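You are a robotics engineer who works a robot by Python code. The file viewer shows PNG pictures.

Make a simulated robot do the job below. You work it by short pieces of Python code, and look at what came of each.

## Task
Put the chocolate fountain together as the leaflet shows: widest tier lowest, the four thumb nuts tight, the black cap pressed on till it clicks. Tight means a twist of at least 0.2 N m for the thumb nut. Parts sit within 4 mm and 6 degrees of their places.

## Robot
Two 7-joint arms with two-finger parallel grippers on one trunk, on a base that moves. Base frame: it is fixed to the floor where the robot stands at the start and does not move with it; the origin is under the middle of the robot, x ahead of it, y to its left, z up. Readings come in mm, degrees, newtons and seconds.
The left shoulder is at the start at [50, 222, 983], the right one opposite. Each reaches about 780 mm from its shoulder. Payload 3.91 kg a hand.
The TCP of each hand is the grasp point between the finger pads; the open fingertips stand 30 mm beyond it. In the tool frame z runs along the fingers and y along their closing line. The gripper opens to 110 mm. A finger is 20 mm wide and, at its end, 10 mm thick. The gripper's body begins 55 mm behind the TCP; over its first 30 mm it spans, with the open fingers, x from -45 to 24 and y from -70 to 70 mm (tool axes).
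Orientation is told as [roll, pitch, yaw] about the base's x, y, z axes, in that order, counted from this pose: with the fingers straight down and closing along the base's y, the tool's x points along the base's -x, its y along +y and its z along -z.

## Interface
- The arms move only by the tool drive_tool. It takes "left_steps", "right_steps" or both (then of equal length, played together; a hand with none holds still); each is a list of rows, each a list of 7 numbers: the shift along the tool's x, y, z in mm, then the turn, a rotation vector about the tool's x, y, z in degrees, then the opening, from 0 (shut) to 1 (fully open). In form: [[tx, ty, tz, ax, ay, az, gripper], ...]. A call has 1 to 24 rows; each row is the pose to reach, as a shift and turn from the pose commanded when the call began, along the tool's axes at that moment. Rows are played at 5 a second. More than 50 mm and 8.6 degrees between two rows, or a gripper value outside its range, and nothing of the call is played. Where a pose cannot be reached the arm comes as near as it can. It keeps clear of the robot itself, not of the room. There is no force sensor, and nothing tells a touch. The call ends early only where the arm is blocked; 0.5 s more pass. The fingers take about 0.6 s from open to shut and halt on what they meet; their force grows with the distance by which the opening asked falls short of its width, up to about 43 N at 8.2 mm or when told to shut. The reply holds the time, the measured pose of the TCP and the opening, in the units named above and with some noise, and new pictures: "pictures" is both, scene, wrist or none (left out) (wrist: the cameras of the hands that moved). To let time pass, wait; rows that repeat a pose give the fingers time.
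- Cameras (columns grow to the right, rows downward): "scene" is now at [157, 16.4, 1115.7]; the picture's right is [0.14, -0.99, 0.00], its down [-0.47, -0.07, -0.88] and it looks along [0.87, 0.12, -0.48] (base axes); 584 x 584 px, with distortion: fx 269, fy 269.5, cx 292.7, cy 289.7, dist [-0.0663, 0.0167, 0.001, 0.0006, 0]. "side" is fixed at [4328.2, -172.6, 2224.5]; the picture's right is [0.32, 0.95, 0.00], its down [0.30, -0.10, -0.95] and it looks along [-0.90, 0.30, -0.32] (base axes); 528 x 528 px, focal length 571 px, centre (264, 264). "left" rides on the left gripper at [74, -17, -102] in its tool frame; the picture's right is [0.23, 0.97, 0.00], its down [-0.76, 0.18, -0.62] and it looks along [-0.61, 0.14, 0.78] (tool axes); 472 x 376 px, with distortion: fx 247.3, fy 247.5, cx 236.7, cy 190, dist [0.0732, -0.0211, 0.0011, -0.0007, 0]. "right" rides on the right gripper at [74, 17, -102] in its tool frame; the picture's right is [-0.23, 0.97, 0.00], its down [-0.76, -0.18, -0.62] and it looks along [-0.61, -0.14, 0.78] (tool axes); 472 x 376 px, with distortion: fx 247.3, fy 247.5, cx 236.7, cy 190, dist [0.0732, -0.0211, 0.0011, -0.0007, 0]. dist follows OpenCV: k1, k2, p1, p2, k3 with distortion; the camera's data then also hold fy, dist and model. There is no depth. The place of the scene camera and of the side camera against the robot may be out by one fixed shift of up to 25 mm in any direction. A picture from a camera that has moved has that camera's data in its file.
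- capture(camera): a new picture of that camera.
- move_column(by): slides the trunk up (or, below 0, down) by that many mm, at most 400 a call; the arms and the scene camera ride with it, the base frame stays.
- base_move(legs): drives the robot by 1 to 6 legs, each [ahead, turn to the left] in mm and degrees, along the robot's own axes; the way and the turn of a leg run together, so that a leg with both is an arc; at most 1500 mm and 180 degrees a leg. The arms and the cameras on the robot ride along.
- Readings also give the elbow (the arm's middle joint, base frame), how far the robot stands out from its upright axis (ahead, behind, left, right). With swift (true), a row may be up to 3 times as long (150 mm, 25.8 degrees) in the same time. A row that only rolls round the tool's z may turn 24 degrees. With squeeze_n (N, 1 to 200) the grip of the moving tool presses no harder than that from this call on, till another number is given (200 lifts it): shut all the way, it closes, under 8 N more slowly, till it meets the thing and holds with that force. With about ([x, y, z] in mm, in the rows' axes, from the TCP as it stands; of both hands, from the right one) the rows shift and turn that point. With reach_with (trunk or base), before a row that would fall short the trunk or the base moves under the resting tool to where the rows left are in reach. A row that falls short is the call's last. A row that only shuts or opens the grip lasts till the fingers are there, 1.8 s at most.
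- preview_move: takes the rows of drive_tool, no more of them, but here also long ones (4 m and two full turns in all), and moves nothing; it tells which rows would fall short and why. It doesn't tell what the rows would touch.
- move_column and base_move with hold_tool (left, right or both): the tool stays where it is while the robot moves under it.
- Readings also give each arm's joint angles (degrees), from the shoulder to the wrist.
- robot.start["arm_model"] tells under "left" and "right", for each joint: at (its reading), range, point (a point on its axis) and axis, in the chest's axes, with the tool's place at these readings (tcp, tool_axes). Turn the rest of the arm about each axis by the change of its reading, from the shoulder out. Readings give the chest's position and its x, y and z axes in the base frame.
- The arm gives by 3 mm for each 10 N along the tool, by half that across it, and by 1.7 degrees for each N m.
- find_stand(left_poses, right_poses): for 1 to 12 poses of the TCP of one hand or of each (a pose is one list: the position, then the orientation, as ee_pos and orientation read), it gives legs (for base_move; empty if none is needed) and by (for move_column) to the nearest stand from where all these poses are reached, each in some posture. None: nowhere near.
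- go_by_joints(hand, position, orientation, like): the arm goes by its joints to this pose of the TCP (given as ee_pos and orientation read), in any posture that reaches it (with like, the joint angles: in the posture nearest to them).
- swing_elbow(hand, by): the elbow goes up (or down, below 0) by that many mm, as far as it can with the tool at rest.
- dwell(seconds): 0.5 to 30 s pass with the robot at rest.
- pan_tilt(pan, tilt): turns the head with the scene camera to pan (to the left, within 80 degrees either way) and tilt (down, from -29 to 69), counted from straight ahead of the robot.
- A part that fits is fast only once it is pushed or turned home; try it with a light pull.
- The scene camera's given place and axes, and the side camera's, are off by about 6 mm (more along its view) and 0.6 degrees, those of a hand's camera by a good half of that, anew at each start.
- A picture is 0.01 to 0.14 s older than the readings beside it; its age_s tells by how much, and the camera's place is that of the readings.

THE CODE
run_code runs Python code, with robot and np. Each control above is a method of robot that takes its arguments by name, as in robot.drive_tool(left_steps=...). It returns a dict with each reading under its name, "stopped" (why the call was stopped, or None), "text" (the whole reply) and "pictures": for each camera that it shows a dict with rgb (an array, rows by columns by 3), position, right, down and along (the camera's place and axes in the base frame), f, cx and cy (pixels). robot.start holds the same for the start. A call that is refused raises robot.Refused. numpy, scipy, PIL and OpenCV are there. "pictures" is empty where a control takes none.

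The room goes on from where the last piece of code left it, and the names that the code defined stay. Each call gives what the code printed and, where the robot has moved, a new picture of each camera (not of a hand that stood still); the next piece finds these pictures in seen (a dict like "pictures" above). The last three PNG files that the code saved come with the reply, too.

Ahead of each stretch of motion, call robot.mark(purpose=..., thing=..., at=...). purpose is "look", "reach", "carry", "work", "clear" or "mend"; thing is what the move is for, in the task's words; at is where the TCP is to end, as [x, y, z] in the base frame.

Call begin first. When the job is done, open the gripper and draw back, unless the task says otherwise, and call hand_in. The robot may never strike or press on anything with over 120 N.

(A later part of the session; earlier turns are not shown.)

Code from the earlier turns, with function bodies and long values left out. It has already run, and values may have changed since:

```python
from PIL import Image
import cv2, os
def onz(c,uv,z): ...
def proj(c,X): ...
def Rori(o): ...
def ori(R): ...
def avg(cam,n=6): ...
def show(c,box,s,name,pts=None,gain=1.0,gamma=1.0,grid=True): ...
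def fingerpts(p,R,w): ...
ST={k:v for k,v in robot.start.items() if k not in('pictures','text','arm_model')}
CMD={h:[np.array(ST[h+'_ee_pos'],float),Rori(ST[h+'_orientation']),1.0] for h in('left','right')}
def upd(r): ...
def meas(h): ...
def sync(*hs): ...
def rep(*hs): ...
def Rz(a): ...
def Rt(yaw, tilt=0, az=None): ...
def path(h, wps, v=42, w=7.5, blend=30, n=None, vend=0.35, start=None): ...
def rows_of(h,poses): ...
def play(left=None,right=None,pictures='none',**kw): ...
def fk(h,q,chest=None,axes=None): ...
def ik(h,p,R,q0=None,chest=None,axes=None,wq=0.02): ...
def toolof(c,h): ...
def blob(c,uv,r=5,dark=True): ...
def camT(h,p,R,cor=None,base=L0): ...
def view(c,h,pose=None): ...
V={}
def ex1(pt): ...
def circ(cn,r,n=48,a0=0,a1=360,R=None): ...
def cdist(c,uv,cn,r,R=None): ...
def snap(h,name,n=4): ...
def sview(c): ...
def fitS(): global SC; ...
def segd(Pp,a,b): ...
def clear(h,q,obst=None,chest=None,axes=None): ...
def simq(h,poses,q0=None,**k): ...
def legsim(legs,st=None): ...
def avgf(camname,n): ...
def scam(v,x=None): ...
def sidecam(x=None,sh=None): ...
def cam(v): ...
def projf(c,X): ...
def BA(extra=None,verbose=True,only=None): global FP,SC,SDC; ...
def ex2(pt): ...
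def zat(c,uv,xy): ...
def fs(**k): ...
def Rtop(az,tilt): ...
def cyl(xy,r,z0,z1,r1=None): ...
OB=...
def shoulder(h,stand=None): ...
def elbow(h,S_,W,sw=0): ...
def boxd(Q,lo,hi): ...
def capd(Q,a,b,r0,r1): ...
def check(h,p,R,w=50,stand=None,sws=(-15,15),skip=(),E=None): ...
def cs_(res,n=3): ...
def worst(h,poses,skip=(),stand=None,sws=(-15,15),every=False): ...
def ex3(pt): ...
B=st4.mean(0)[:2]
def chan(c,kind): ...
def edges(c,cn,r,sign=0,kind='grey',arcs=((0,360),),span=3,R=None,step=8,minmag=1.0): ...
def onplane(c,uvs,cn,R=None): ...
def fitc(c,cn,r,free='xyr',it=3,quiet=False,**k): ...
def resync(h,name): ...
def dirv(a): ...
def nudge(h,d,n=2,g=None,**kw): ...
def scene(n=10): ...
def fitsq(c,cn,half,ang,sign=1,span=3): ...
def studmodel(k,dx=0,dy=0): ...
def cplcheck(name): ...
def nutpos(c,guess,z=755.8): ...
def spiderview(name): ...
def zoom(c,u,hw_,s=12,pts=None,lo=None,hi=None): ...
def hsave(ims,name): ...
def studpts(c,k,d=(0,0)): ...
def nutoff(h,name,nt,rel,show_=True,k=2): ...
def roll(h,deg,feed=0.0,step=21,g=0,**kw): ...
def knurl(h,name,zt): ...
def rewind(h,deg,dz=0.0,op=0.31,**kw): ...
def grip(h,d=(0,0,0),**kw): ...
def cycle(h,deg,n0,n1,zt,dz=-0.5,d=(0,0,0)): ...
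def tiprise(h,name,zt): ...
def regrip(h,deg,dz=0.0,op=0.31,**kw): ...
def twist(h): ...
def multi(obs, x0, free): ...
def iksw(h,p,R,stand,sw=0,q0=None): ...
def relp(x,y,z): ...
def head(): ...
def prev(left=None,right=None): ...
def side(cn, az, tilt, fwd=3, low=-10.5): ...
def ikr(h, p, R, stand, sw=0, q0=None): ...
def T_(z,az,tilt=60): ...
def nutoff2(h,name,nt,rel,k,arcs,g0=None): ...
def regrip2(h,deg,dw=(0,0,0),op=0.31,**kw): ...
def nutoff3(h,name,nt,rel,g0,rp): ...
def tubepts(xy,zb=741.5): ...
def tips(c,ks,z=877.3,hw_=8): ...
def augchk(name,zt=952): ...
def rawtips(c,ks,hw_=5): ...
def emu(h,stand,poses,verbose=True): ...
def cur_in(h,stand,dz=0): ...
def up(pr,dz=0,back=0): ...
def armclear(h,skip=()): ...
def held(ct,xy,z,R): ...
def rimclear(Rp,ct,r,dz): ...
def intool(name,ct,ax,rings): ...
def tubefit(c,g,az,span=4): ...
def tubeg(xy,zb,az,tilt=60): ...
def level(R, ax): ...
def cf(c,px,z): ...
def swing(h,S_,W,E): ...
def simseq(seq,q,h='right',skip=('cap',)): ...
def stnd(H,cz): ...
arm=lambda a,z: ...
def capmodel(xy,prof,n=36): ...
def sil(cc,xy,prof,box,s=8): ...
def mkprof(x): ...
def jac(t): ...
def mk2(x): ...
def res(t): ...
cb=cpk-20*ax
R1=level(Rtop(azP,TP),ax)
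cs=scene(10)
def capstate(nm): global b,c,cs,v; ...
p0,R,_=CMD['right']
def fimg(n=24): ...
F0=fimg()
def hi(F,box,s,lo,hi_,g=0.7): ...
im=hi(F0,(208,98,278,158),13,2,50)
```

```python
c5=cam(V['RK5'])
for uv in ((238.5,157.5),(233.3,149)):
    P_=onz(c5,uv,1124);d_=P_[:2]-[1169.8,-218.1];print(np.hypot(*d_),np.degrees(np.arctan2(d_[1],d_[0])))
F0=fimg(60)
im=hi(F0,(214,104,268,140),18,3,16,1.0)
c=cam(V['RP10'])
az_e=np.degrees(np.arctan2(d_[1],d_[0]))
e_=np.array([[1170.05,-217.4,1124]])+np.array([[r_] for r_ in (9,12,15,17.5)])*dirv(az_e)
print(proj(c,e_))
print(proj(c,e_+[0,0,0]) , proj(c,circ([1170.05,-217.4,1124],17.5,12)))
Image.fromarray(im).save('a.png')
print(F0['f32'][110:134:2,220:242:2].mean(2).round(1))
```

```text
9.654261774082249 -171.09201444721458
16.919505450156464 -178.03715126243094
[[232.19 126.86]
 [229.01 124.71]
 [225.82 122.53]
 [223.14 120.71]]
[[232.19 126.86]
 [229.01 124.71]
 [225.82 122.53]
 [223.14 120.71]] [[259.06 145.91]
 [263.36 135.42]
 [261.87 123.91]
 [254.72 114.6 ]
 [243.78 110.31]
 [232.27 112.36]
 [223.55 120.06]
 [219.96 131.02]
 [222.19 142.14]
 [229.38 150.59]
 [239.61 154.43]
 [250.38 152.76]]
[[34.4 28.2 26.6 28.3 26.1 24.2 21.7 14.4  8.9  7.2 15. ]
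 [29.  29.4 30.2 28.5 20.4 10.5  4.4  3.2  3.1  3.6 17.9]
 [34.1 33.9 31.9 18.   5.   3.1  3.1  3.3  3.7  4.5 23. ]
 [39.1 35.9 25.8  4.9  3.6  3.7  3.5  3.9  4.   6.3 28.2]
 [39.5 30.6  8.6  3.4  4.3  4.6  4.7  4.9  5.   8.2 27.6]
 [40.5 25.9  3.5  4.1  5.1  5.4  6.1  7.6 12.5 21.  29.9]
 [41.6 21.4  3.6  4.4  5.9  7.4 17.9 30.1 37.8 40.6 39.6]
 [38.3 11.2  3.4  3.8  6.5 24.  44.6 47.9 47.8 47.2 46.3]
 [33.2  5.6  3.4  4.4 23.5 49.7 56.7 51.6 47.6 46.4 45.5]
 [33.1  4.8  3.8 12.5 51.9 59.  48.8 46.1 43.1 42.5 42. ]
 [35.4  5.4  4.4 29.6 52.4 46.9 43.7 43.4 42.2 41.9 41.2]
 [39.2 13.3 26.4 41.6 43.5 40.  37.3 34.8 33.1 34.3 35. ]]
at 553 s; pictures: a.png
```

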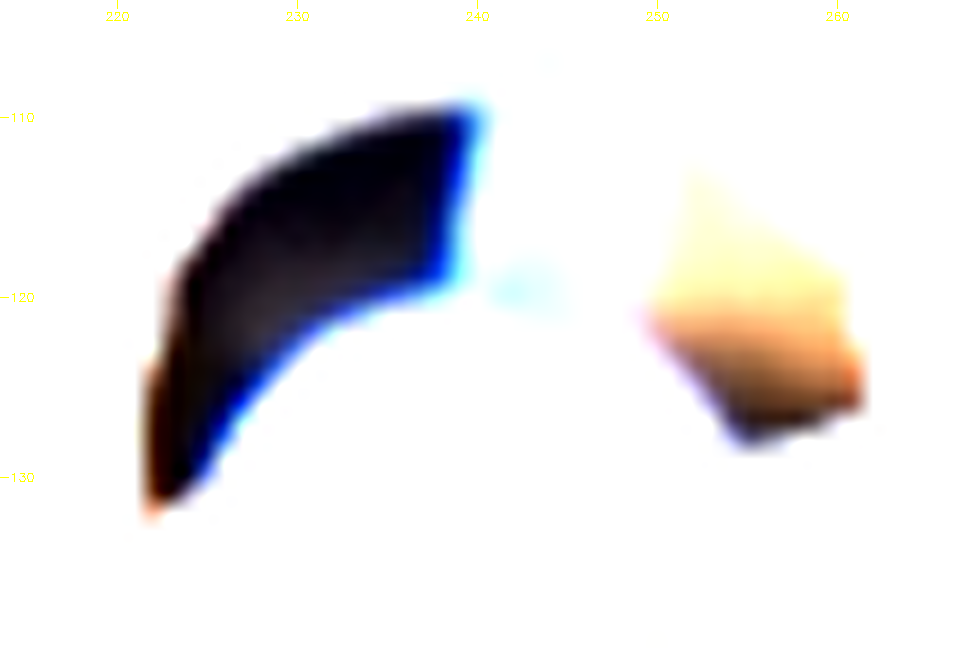

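```python
def prof(cs,x0=295,x1=301):
    g=cs['rgb'].astype(float);return g[272:290,x0:x1,2].mean(1)
for nm in ('S_RP8','S_RP9','S_RP10'):
    print(nm,prof(V[nm]).round(0))
ims=[show(V[nm],(284,262,312,302),14,None,gain=2.2,gamma=0.8) for nm in ('S_RP8','S_RP9','S_RP10')]
Image.fromarray(np.hstack(ims)).save('a.png')
for z in (1160.6,1162,1164,1166): print(z,proj(cs,circ([B[0],B[1],z],8.5,72))[:,1].max().round(2),proj(cs,circ([B[0],B[1],z],11,72))[:,1].max().round(2))
for nm in ('RP8','RP9','RP10'):
    cc=cam(V[nm]);vv=V[nm];x=fitc(cc,[B[0]+1,B[1],1155],37.1,sign=0,span=2.5,free='xyz',arcs=((60,220),),step=3,quiet=True)[0];print(nm,(vv['R'].T@(x-vv['p'])).round(2),(vv['p']+vv['R']@cb-x).round(2))
```

```text
S_RP8 [12. 13. 14. 14. 14. 17. 51. 73. 62. 61. 64. 73. 75. 57. 44. 40. 37. 35.]
S_RP9 [12. 11.  8.  8. 10. 11. 12. 13. 14. 18. 35. 48. 50. 46. 42. 39. 36. 34.]
S_RP10 [10. 10.  4.  9. 10. 11. 12. 13. 14. 16. 24. 45. 48. 47. 44. 39. 36. 34.]
1160.6 283.46 284.54
1162 282.55 283.63
1164 281.24 282.32
1166 279.92 280.99
RP8 [-9.69 -0.16 58.66] [-1.    1.12 15.61]
RP9 [-7.88 -0.04 52.99] [-0.77  0.69  9.68]
RP10 [-7.41  0.56 53.02] [-0.77 -0.14  9.6 ]
at 553 s; pictures: a.png
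```

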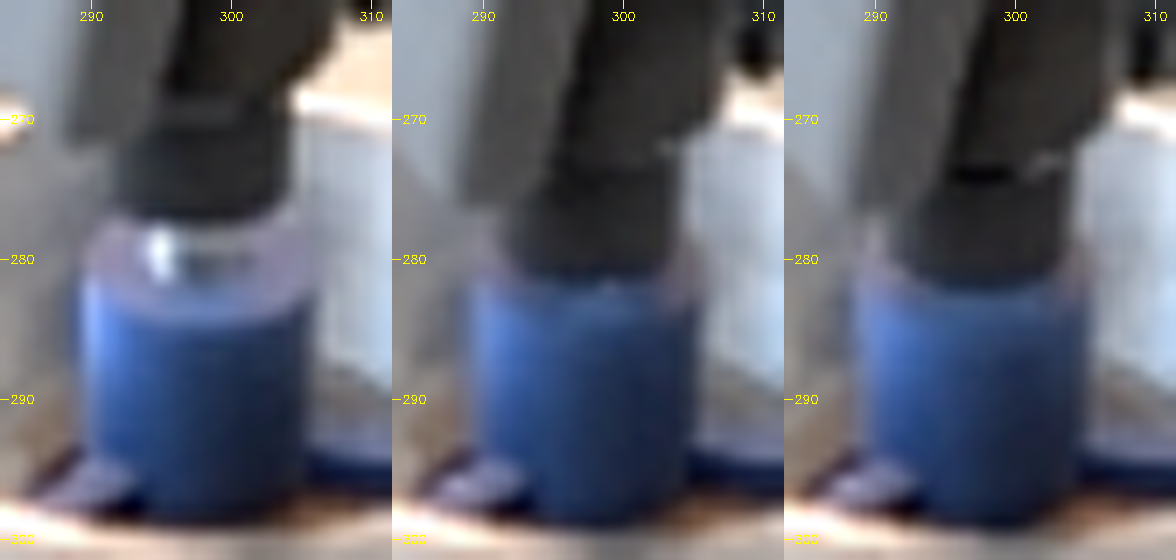

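```python
p0,R,_=CMD['right']
r=play(right=[(p0-[0,0,z],R,0) for z in (2,4,6,6)])
capstate('RP11')
def relh(nm):
    cc=cam(V[nm]);vv=V[nm];x=fitc(cc,[B[0]+1,B[1],1155],37.1,sign=0,span=2.5,free='xyz',arcs=((60,220),),step=3,quiet=True)[0];print(nm,(vv['p']+vv['R']@cb-x).round(2))
relh('RP11');print(prof(V['S_RP11']).round(0))
```

```text
RP11 [1174.52 -223.95 1208.5 ] [ -0.41  15.65 -42.49] cam-only [1173.54 -224.49 1208.41]
w 23.7 bottom [1168.71 -219.13 1165.05] axis [ 0.02 -0.01  1.  ] cmd [1171.02 -216.65 1147.  ] [1263.5, -666.8, 1242.7]
circle [1169.96 -218.35 1155.  ] r 37.25 n 30 rms 0.05
err [  1.25   0.78 -10.05]
RP11 [-1.16 -0.91  9.7 ]
[10. 10.  2.  9. 10. 11. 12. 12. 13. 14. 21. 36. 43. 42. 39. 36. 32. 32.]
at 554 s; pictures: scene, side, b.png
```

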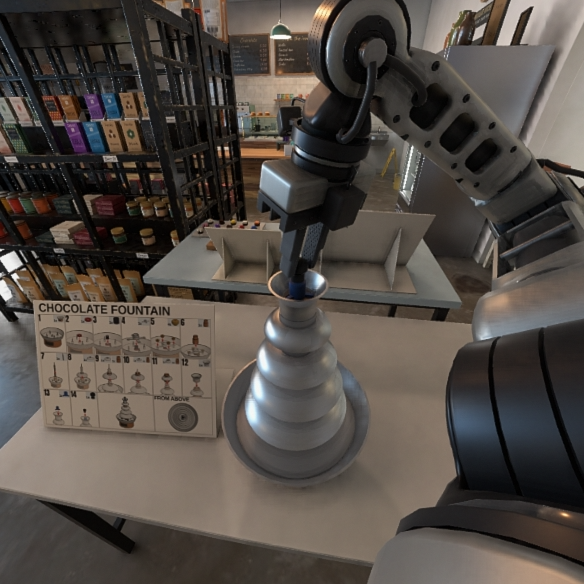

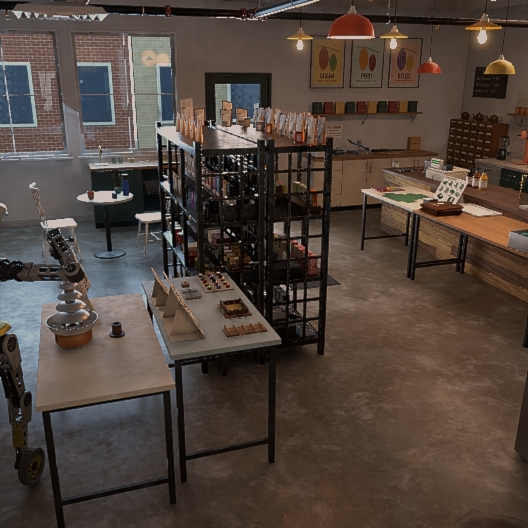

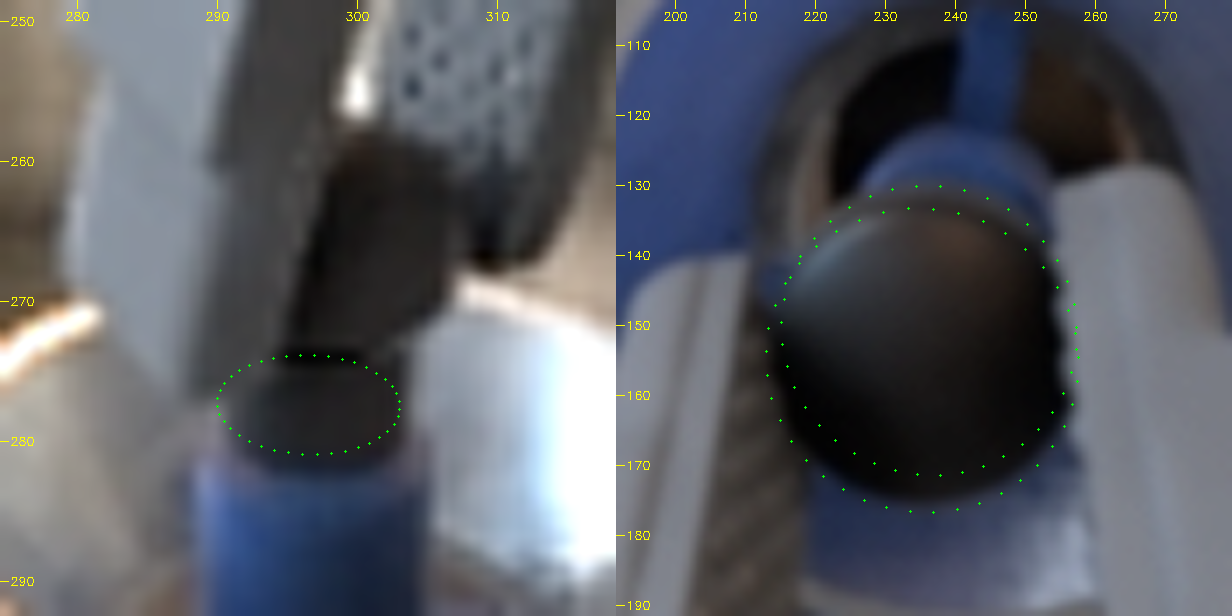

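```python
p0,R,_=CMD['right']
r=play(right=[(p0+[0,0,z],R,0) for z in (6,12,16.5)])
capstate('RP12');relh('RP12');FA=fimg(40)
p0,R,_=CMD['right']
r=play(right=[(p0+[0,0,z],R,0) for z in (1.5,3.3,3.3)])
capstate('RP13');relh('RP13');FB=fimg(40)
Image.fromarray(np.hstack([hi(F,(208,98,278,148),9,2,45) for F in (FA,FB)])).save('a.png')
```

```text
RP12 [1174.06 -222.   1208.53] [ -0.36  14.1  -42.27] cam-only [1173.92 -221.4  1208.47]
w 24.0 bottom [1169.12 -217.97 1164.89] axis [-0.    0.01  1.  ] cmd [1171.02 -216.65 1163.5 ] [1263.3, -663.7, 1243.1]
circle [1169.97 -218.85 1155.  ] r 37.18 n 30 rms 0.04
err [ 0.85 -0.88 -9.89]
RP12 [-0.78  0.83  9.73]
RP13 [1174.07 -221.4  1211.71] [ -0.33  14.   -42.22] cam-only [1173.73 -220.81 1211.83]
w 24.0 bottom [1169.2  -217.41 1168.07] axis [-0.    0.01  1.  ] cmd [1171.02 -216.65 1166.8 ] [1263.2, -663.5, 1243.4]
circle [1169.88 -218.36 1155.  ] r 37.14 n 30 rms 0.04
err [  0.68  -0.95 -13.07]
RP13 [-0.63  0.94 13.03]
at 556 s; pictures: scene, right, side, b.png, a.png
```

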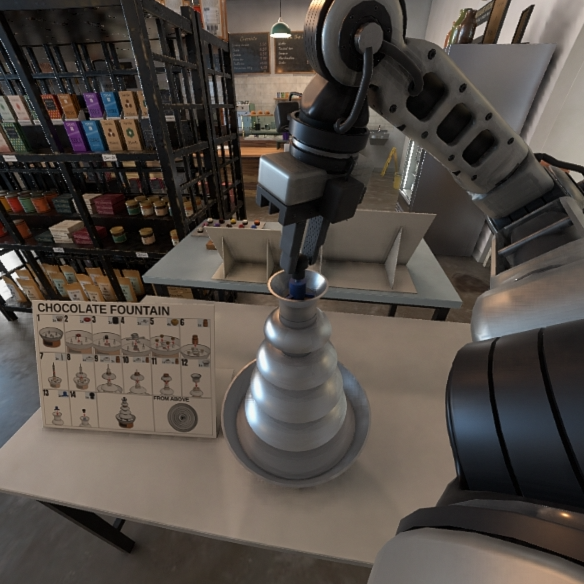

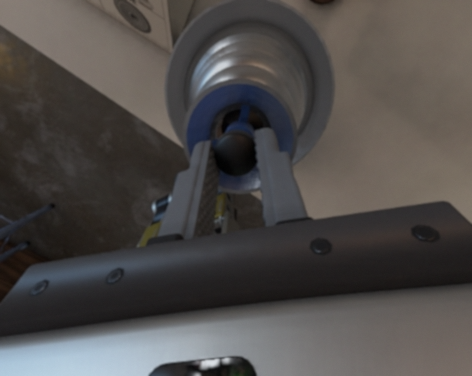

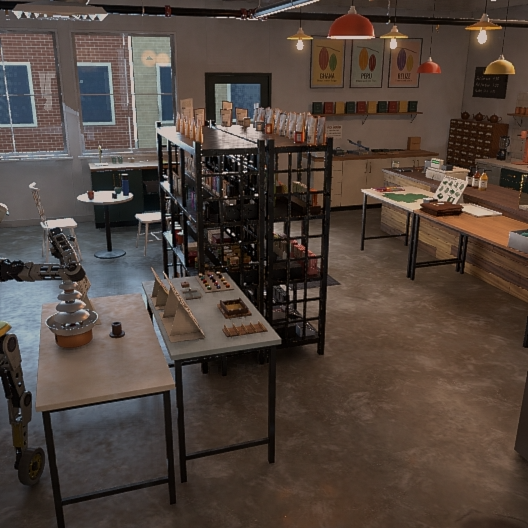

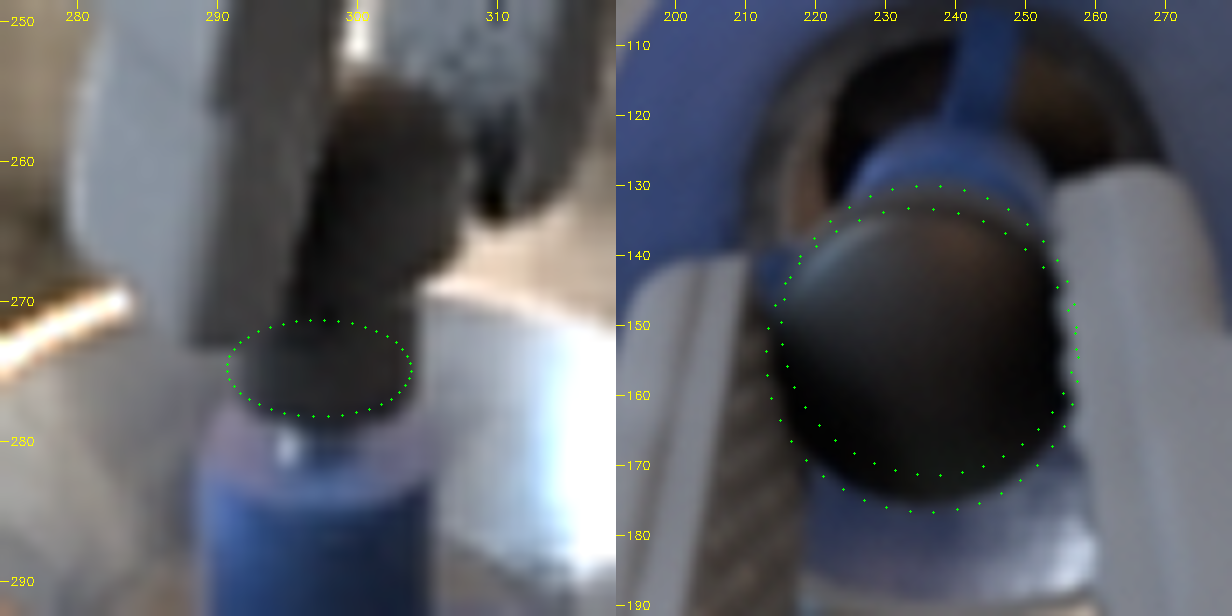

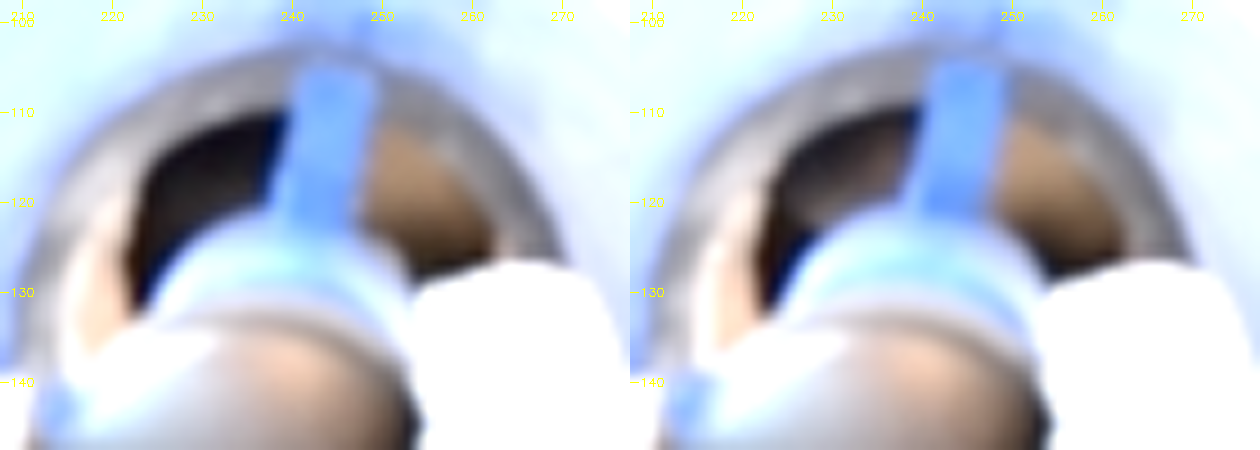

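```python
def F_(nm): return dict(rgb=V[nm]['rgb'],f32=V[nm]['rgb'].astype(np.float32))
ims=[]
for nm in ('RP7','RP8','RP12','RP13'):
    im=hi(F_(nm),(212,100,272,142),8,2,32);cv2.putText(im,nm,(10,325),0,0.8,(255,0,0),2);ims.append(im)
    print(nm,V[nm]['rgb'][116:122,227:237].mean().round(1),V[nm]['rgb'][114:120,251:257].mean().round(1))
Image.fromarray(np.vstack([np.hstack(ims[:2]),np.hstack(ims[2:])])).save('a.png')
```

```text
RP7 14.0 17.1
RP8 7.1 19.7
RP12 6.0 20.8
RP13 11.8 21.3
at 556 s; pictures: a.png
```

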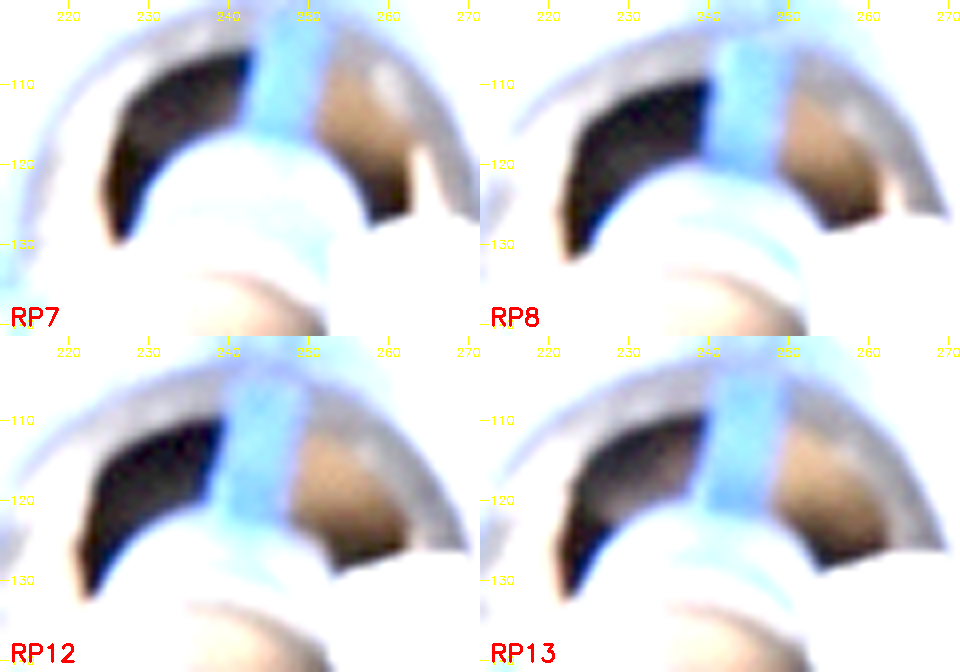

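```python
p0,R,_=CMD['right'];p0=p0+[0.4,-0.5,0]
r=play(right=[(p0-[0,0,z],R,0) for z in (2,4,6,6)])
capstate('RP14');relh('RP14')
print(V['RP14']['rgb'][116:122,227:237].mean().round(1))
p0,R,_=CMD['right']
rel=[(p0+[0,0,2.5],R,0.42)]
qq=path('right',[(p0+[3,-2,45],R,0.45),([1330,-215,1235],Rtop(138,24),0.6)],v=38,blend=25,start=rel[0])
OB['capT']=np.r_[cyl(B,8.5,1162,1178),cyl(B,13,1178,1191)]
worst('right',rel+qq,sws=(-25,),every=True);print(prev(right=rel+qq)['text'])
```

```text
RP14 [1176.07 -222.06 1208.67] [ -0.32  14.21 -42.26] cam-only [1175.55 -221.33 1208.75]
w 24.0 bottom [1171.09 -217.96 1165.05] axis [0. 0. 1.] cmd [1171.42 -217.15 1160.8 ] [1263.4, -664.2, 1243.6]
circle [1170.95 -218.62 1155.  ] r 37.17 n 30 rms 0.04
err [ -0.14  -0.66 -10.05]
RP14 [0.18 0.6  9.79]
7.6
0 [1176. -221. 1207.] d265 pitch116 capT:fing 8 auger2:fing 17 blueT:fing 19
1 [1178. -222. 1226.] d275 pitch117 capT:fing 10 auger2:fing 28 blueT:fing 37
2 [1189. -223. 1247.] d282 pitch118 capT:fing 28 auger2:fing 46 blueT:fing 57
3 [1221. -221. 1245.] d268 pitch114 capT:fing 30 auger2:fing 48 crownT:fing 59
4 [1253. -219. 1242.] d257 pitch110 capT:fing 43 auger2:fing 60 crownT:fing 61
5 [1285. -218. 1239.] d250 pitch106 capT:fing 67 crownT:fing 69 auger2:fing 81
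6 [1317. -216. 1236.] d250 pitch102 crownT:fing 86 capT:fing 94 blueT:fing 107
7 [1330. -215. 1235.] d251 pitch101 crownT:fing 95 capT:fing 106 blueT:fing 117
d 250..282 pitch 118 | capT:fing 8@0 auger2:fing 17@0 blueT:fing 19@0 crownT:fing 21@0 tube4:fing 49@0
PREVIEW right hand would fall short: row 3, 4, 5, 6, 7, 8 (row 3: joint 6 at its end (1 is at the shoulder); short by 11.0 mm and 0.0 degrees; another posture of the arm reaches the last pose; with reach_with the robot looks for a place from which the rows are in reach)
right hand would fall short: row 3, 4, 5, 6, 7, 8 (row 3: joint 6 at its end (1 is at the shoulder); short by 11.0 mm and 0.0 degrees; another posture of the arm reaches the last pose; with reach_with the robot looks for a place from which the rows are in reach)
at 557 s; pictures: scene, right, side, b.png
```

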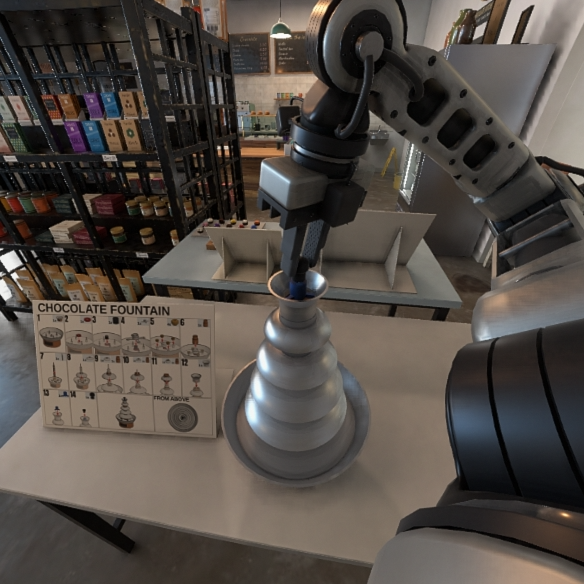

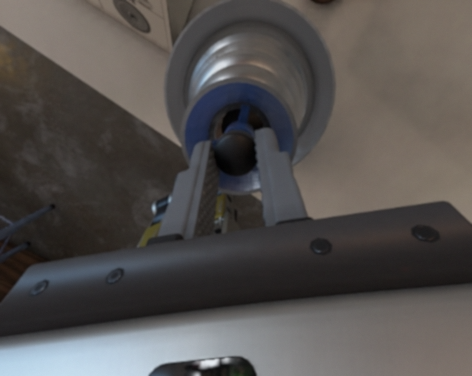

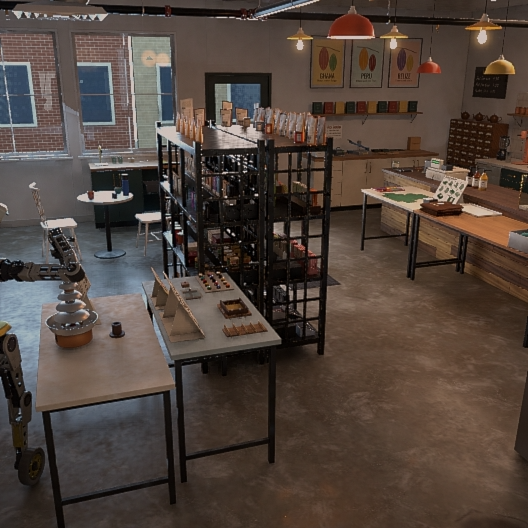

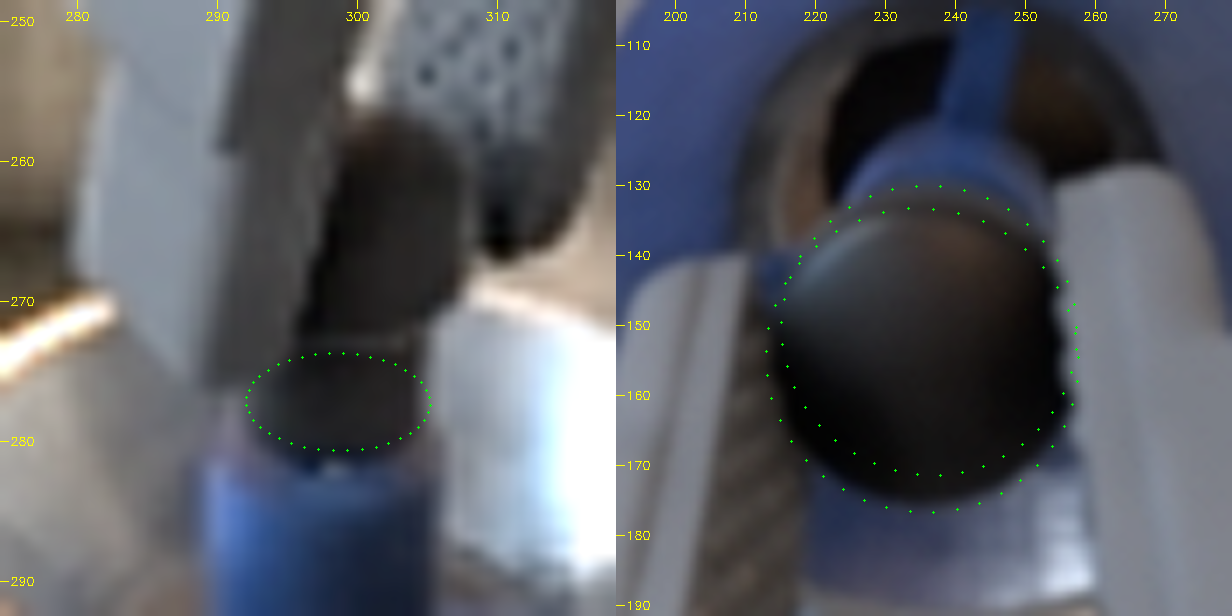

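```python
bk=-dirv(138)
qq=path('right',[(p0+46*bk+[0,0,16],Rtop(138,19),0.46),([1350,-170,1205],Rtop(148,36),0.6)],v=36,blend=15,start=rel[0])
worst('right',rel+qq,sws=(-25,),every=True);t=prev(right=rel+qq)['text'];print(t)
if 'every row' in t:
    robot.mark(purpose='clear',thing='black cap',at=[1350.,-170.,1205.])
    r=play(right=rel);r=play(right=qq)
    c=snap('right','RP15',8);armclear('right');cs=scene(12)
    rings=[(1155.5,40),(1080.5,51),(1017.5,65),(956.5,80),(896,94)]
    show(cs,(215,235,385,495),4,'a.png',np.vstack([proj(cs,circ([B[0],B[1],z],r_,40)) for z,r_ in rings]),gain=1.2)
    show(cs,(262,240,334,320),10,'b.png',gain=1.6)
```

```text
0 [1176. -221. 1207.] d265 pitch116 capT:fing 8 auger2:fing 17 blueT:fing 19
1 [1191. -235. 1213.] d247 pitch115 capT:fing 11 auger2:fing 23 crownT:fing 26
2 [1218. -248. 1220.] d225 pitch111 capT:fing 27 crownT:fing 37 auger2:fing 41
3 [1248. -230. 1216.] d222 pitch104 capT:fing 34 crownT:fing 38 auger2:fing 47
4 [1278. -213. 1213.] d228 pitch97 crownT:fing 45 capT:fing 55 blueT:fing 64
5 [1308. -195. 1210.] d242 pitch92 crownT:fing 65 capT:fing 82 blueT:fing 89
6 [1338. -177. 1206.] d263 pitch88 crownT:fing 91 capT:fing 113 blueT:fing 117
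7 [1350. -170. 1205.] d273 pitch87 crownT:fing 103 capT:fing 125 blueT:fing 130
d 222..273 pitch 116 | capT:fing 8@0 auger2:fing 17@0 blueT:fing 19@0 crownT:fing 21@0 tube4:fing 49@0
PREVIEW every row is in reach
every row is in reach
RP15 [1349.52 -172.31 1205.85] [ -0.11  36.17 -32.09] cam-only [1349.14 -172.53 1205.59]
elbow [1582.1 -349.3 1137.2] d272 pitch105 crownT:fing 103 capT:fing 125 blueT:fing 129 tube4:fing 131 forearm-table 330
at 560 s; pictures: scene, right, side, a.png, b.png
```

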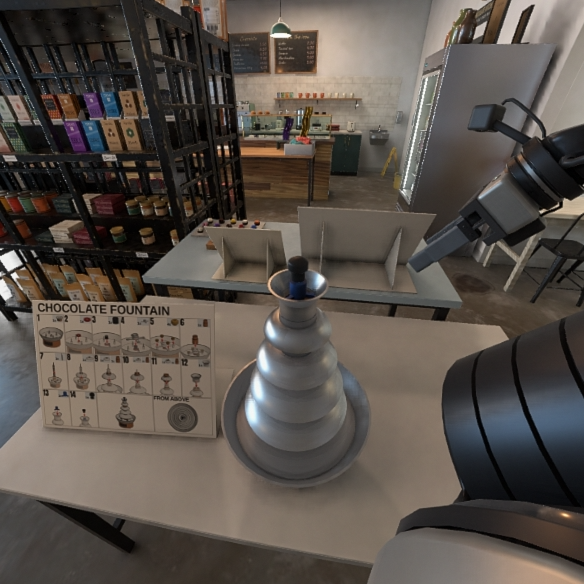

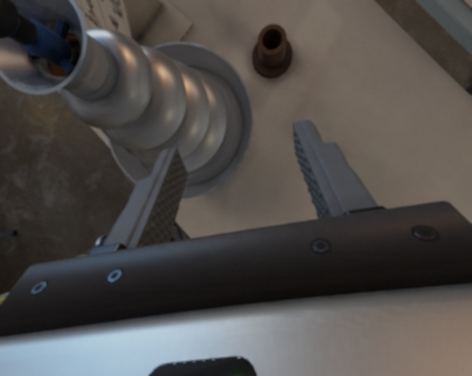

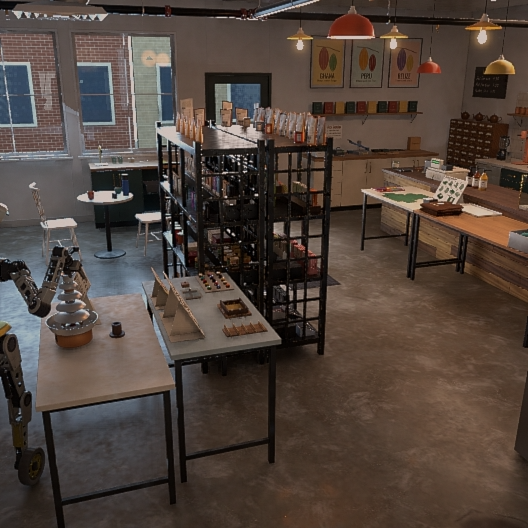

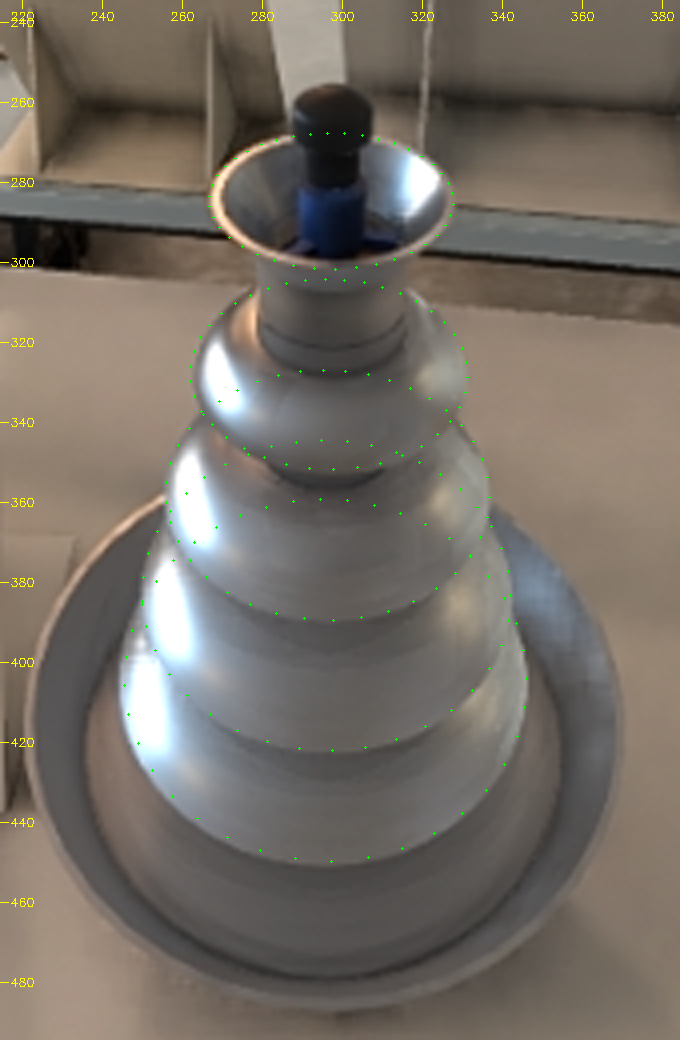

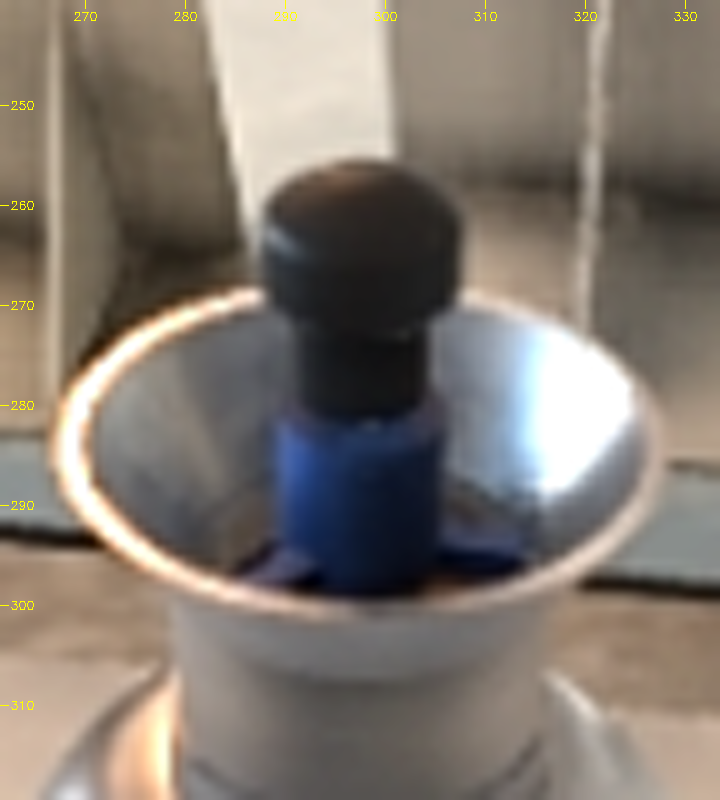

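```python
c=cam(V['RP15'])
show(c,(235,10,315,90),8,'a.png',np.vstack([proj(c,circ([1159,21,815],25,30))]),gain=2)
print(prof(cs).round(0));print(prof(V['S_RP12']).round(0))
show(cs,(0,270,260,470),3,'b.png',proj(cs,np.array([[561,-140,1005],[979,-96,1005],[578,-288,742],[995,-246,742]],float)))
print(ST['left_width'],ST['right_width'],ST['left_ee_pos'],ST['right_ee_pos'])
```

```text
[16. 15. 13. 13. 14. 15. 16. 16. 16. 19. 39. 50. 54. 50. 45. 41. 37. 36.]
[10.  6.  9. 10. 11. 12. 13. 14. 15. 22. 42. 52. 54. 46. 39. 35. 32. 32.]
66.0 66.0 [765.8, -670.2, 1223.3] [1349.9, -172.1, 1206.1]
at 560 s; pictures: a.png, b.png
```

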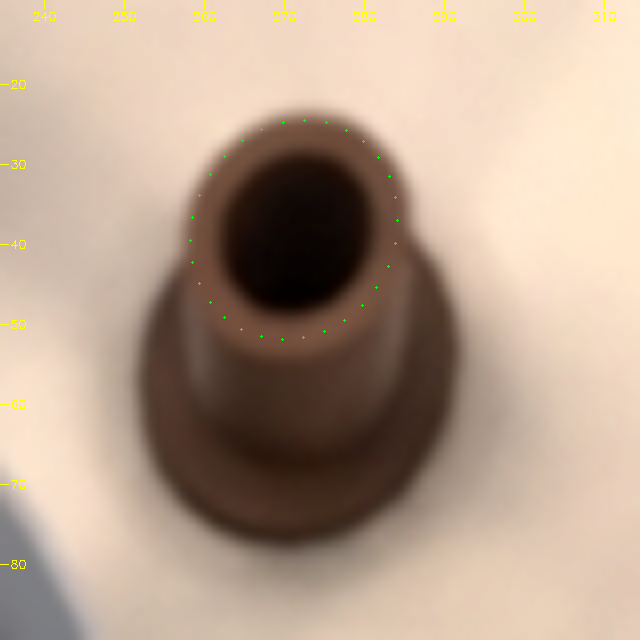

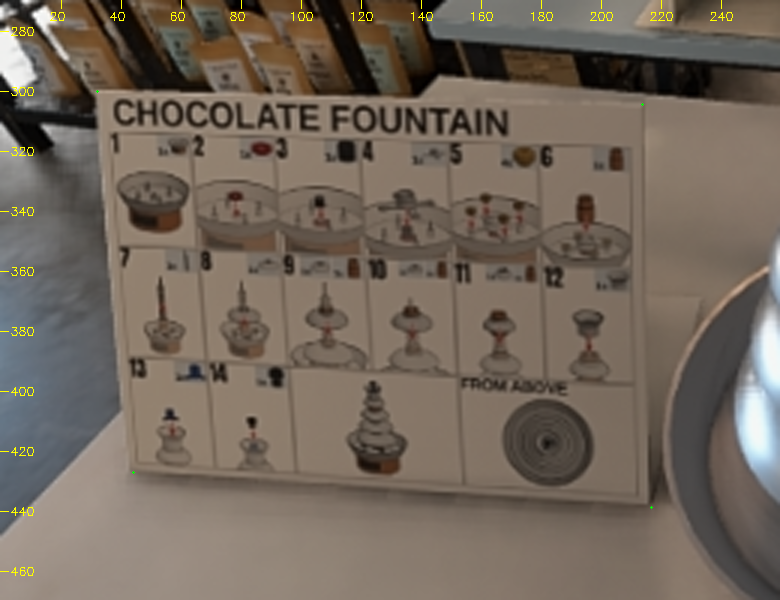

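Request:
hand_in()

```text
Handed in.
```

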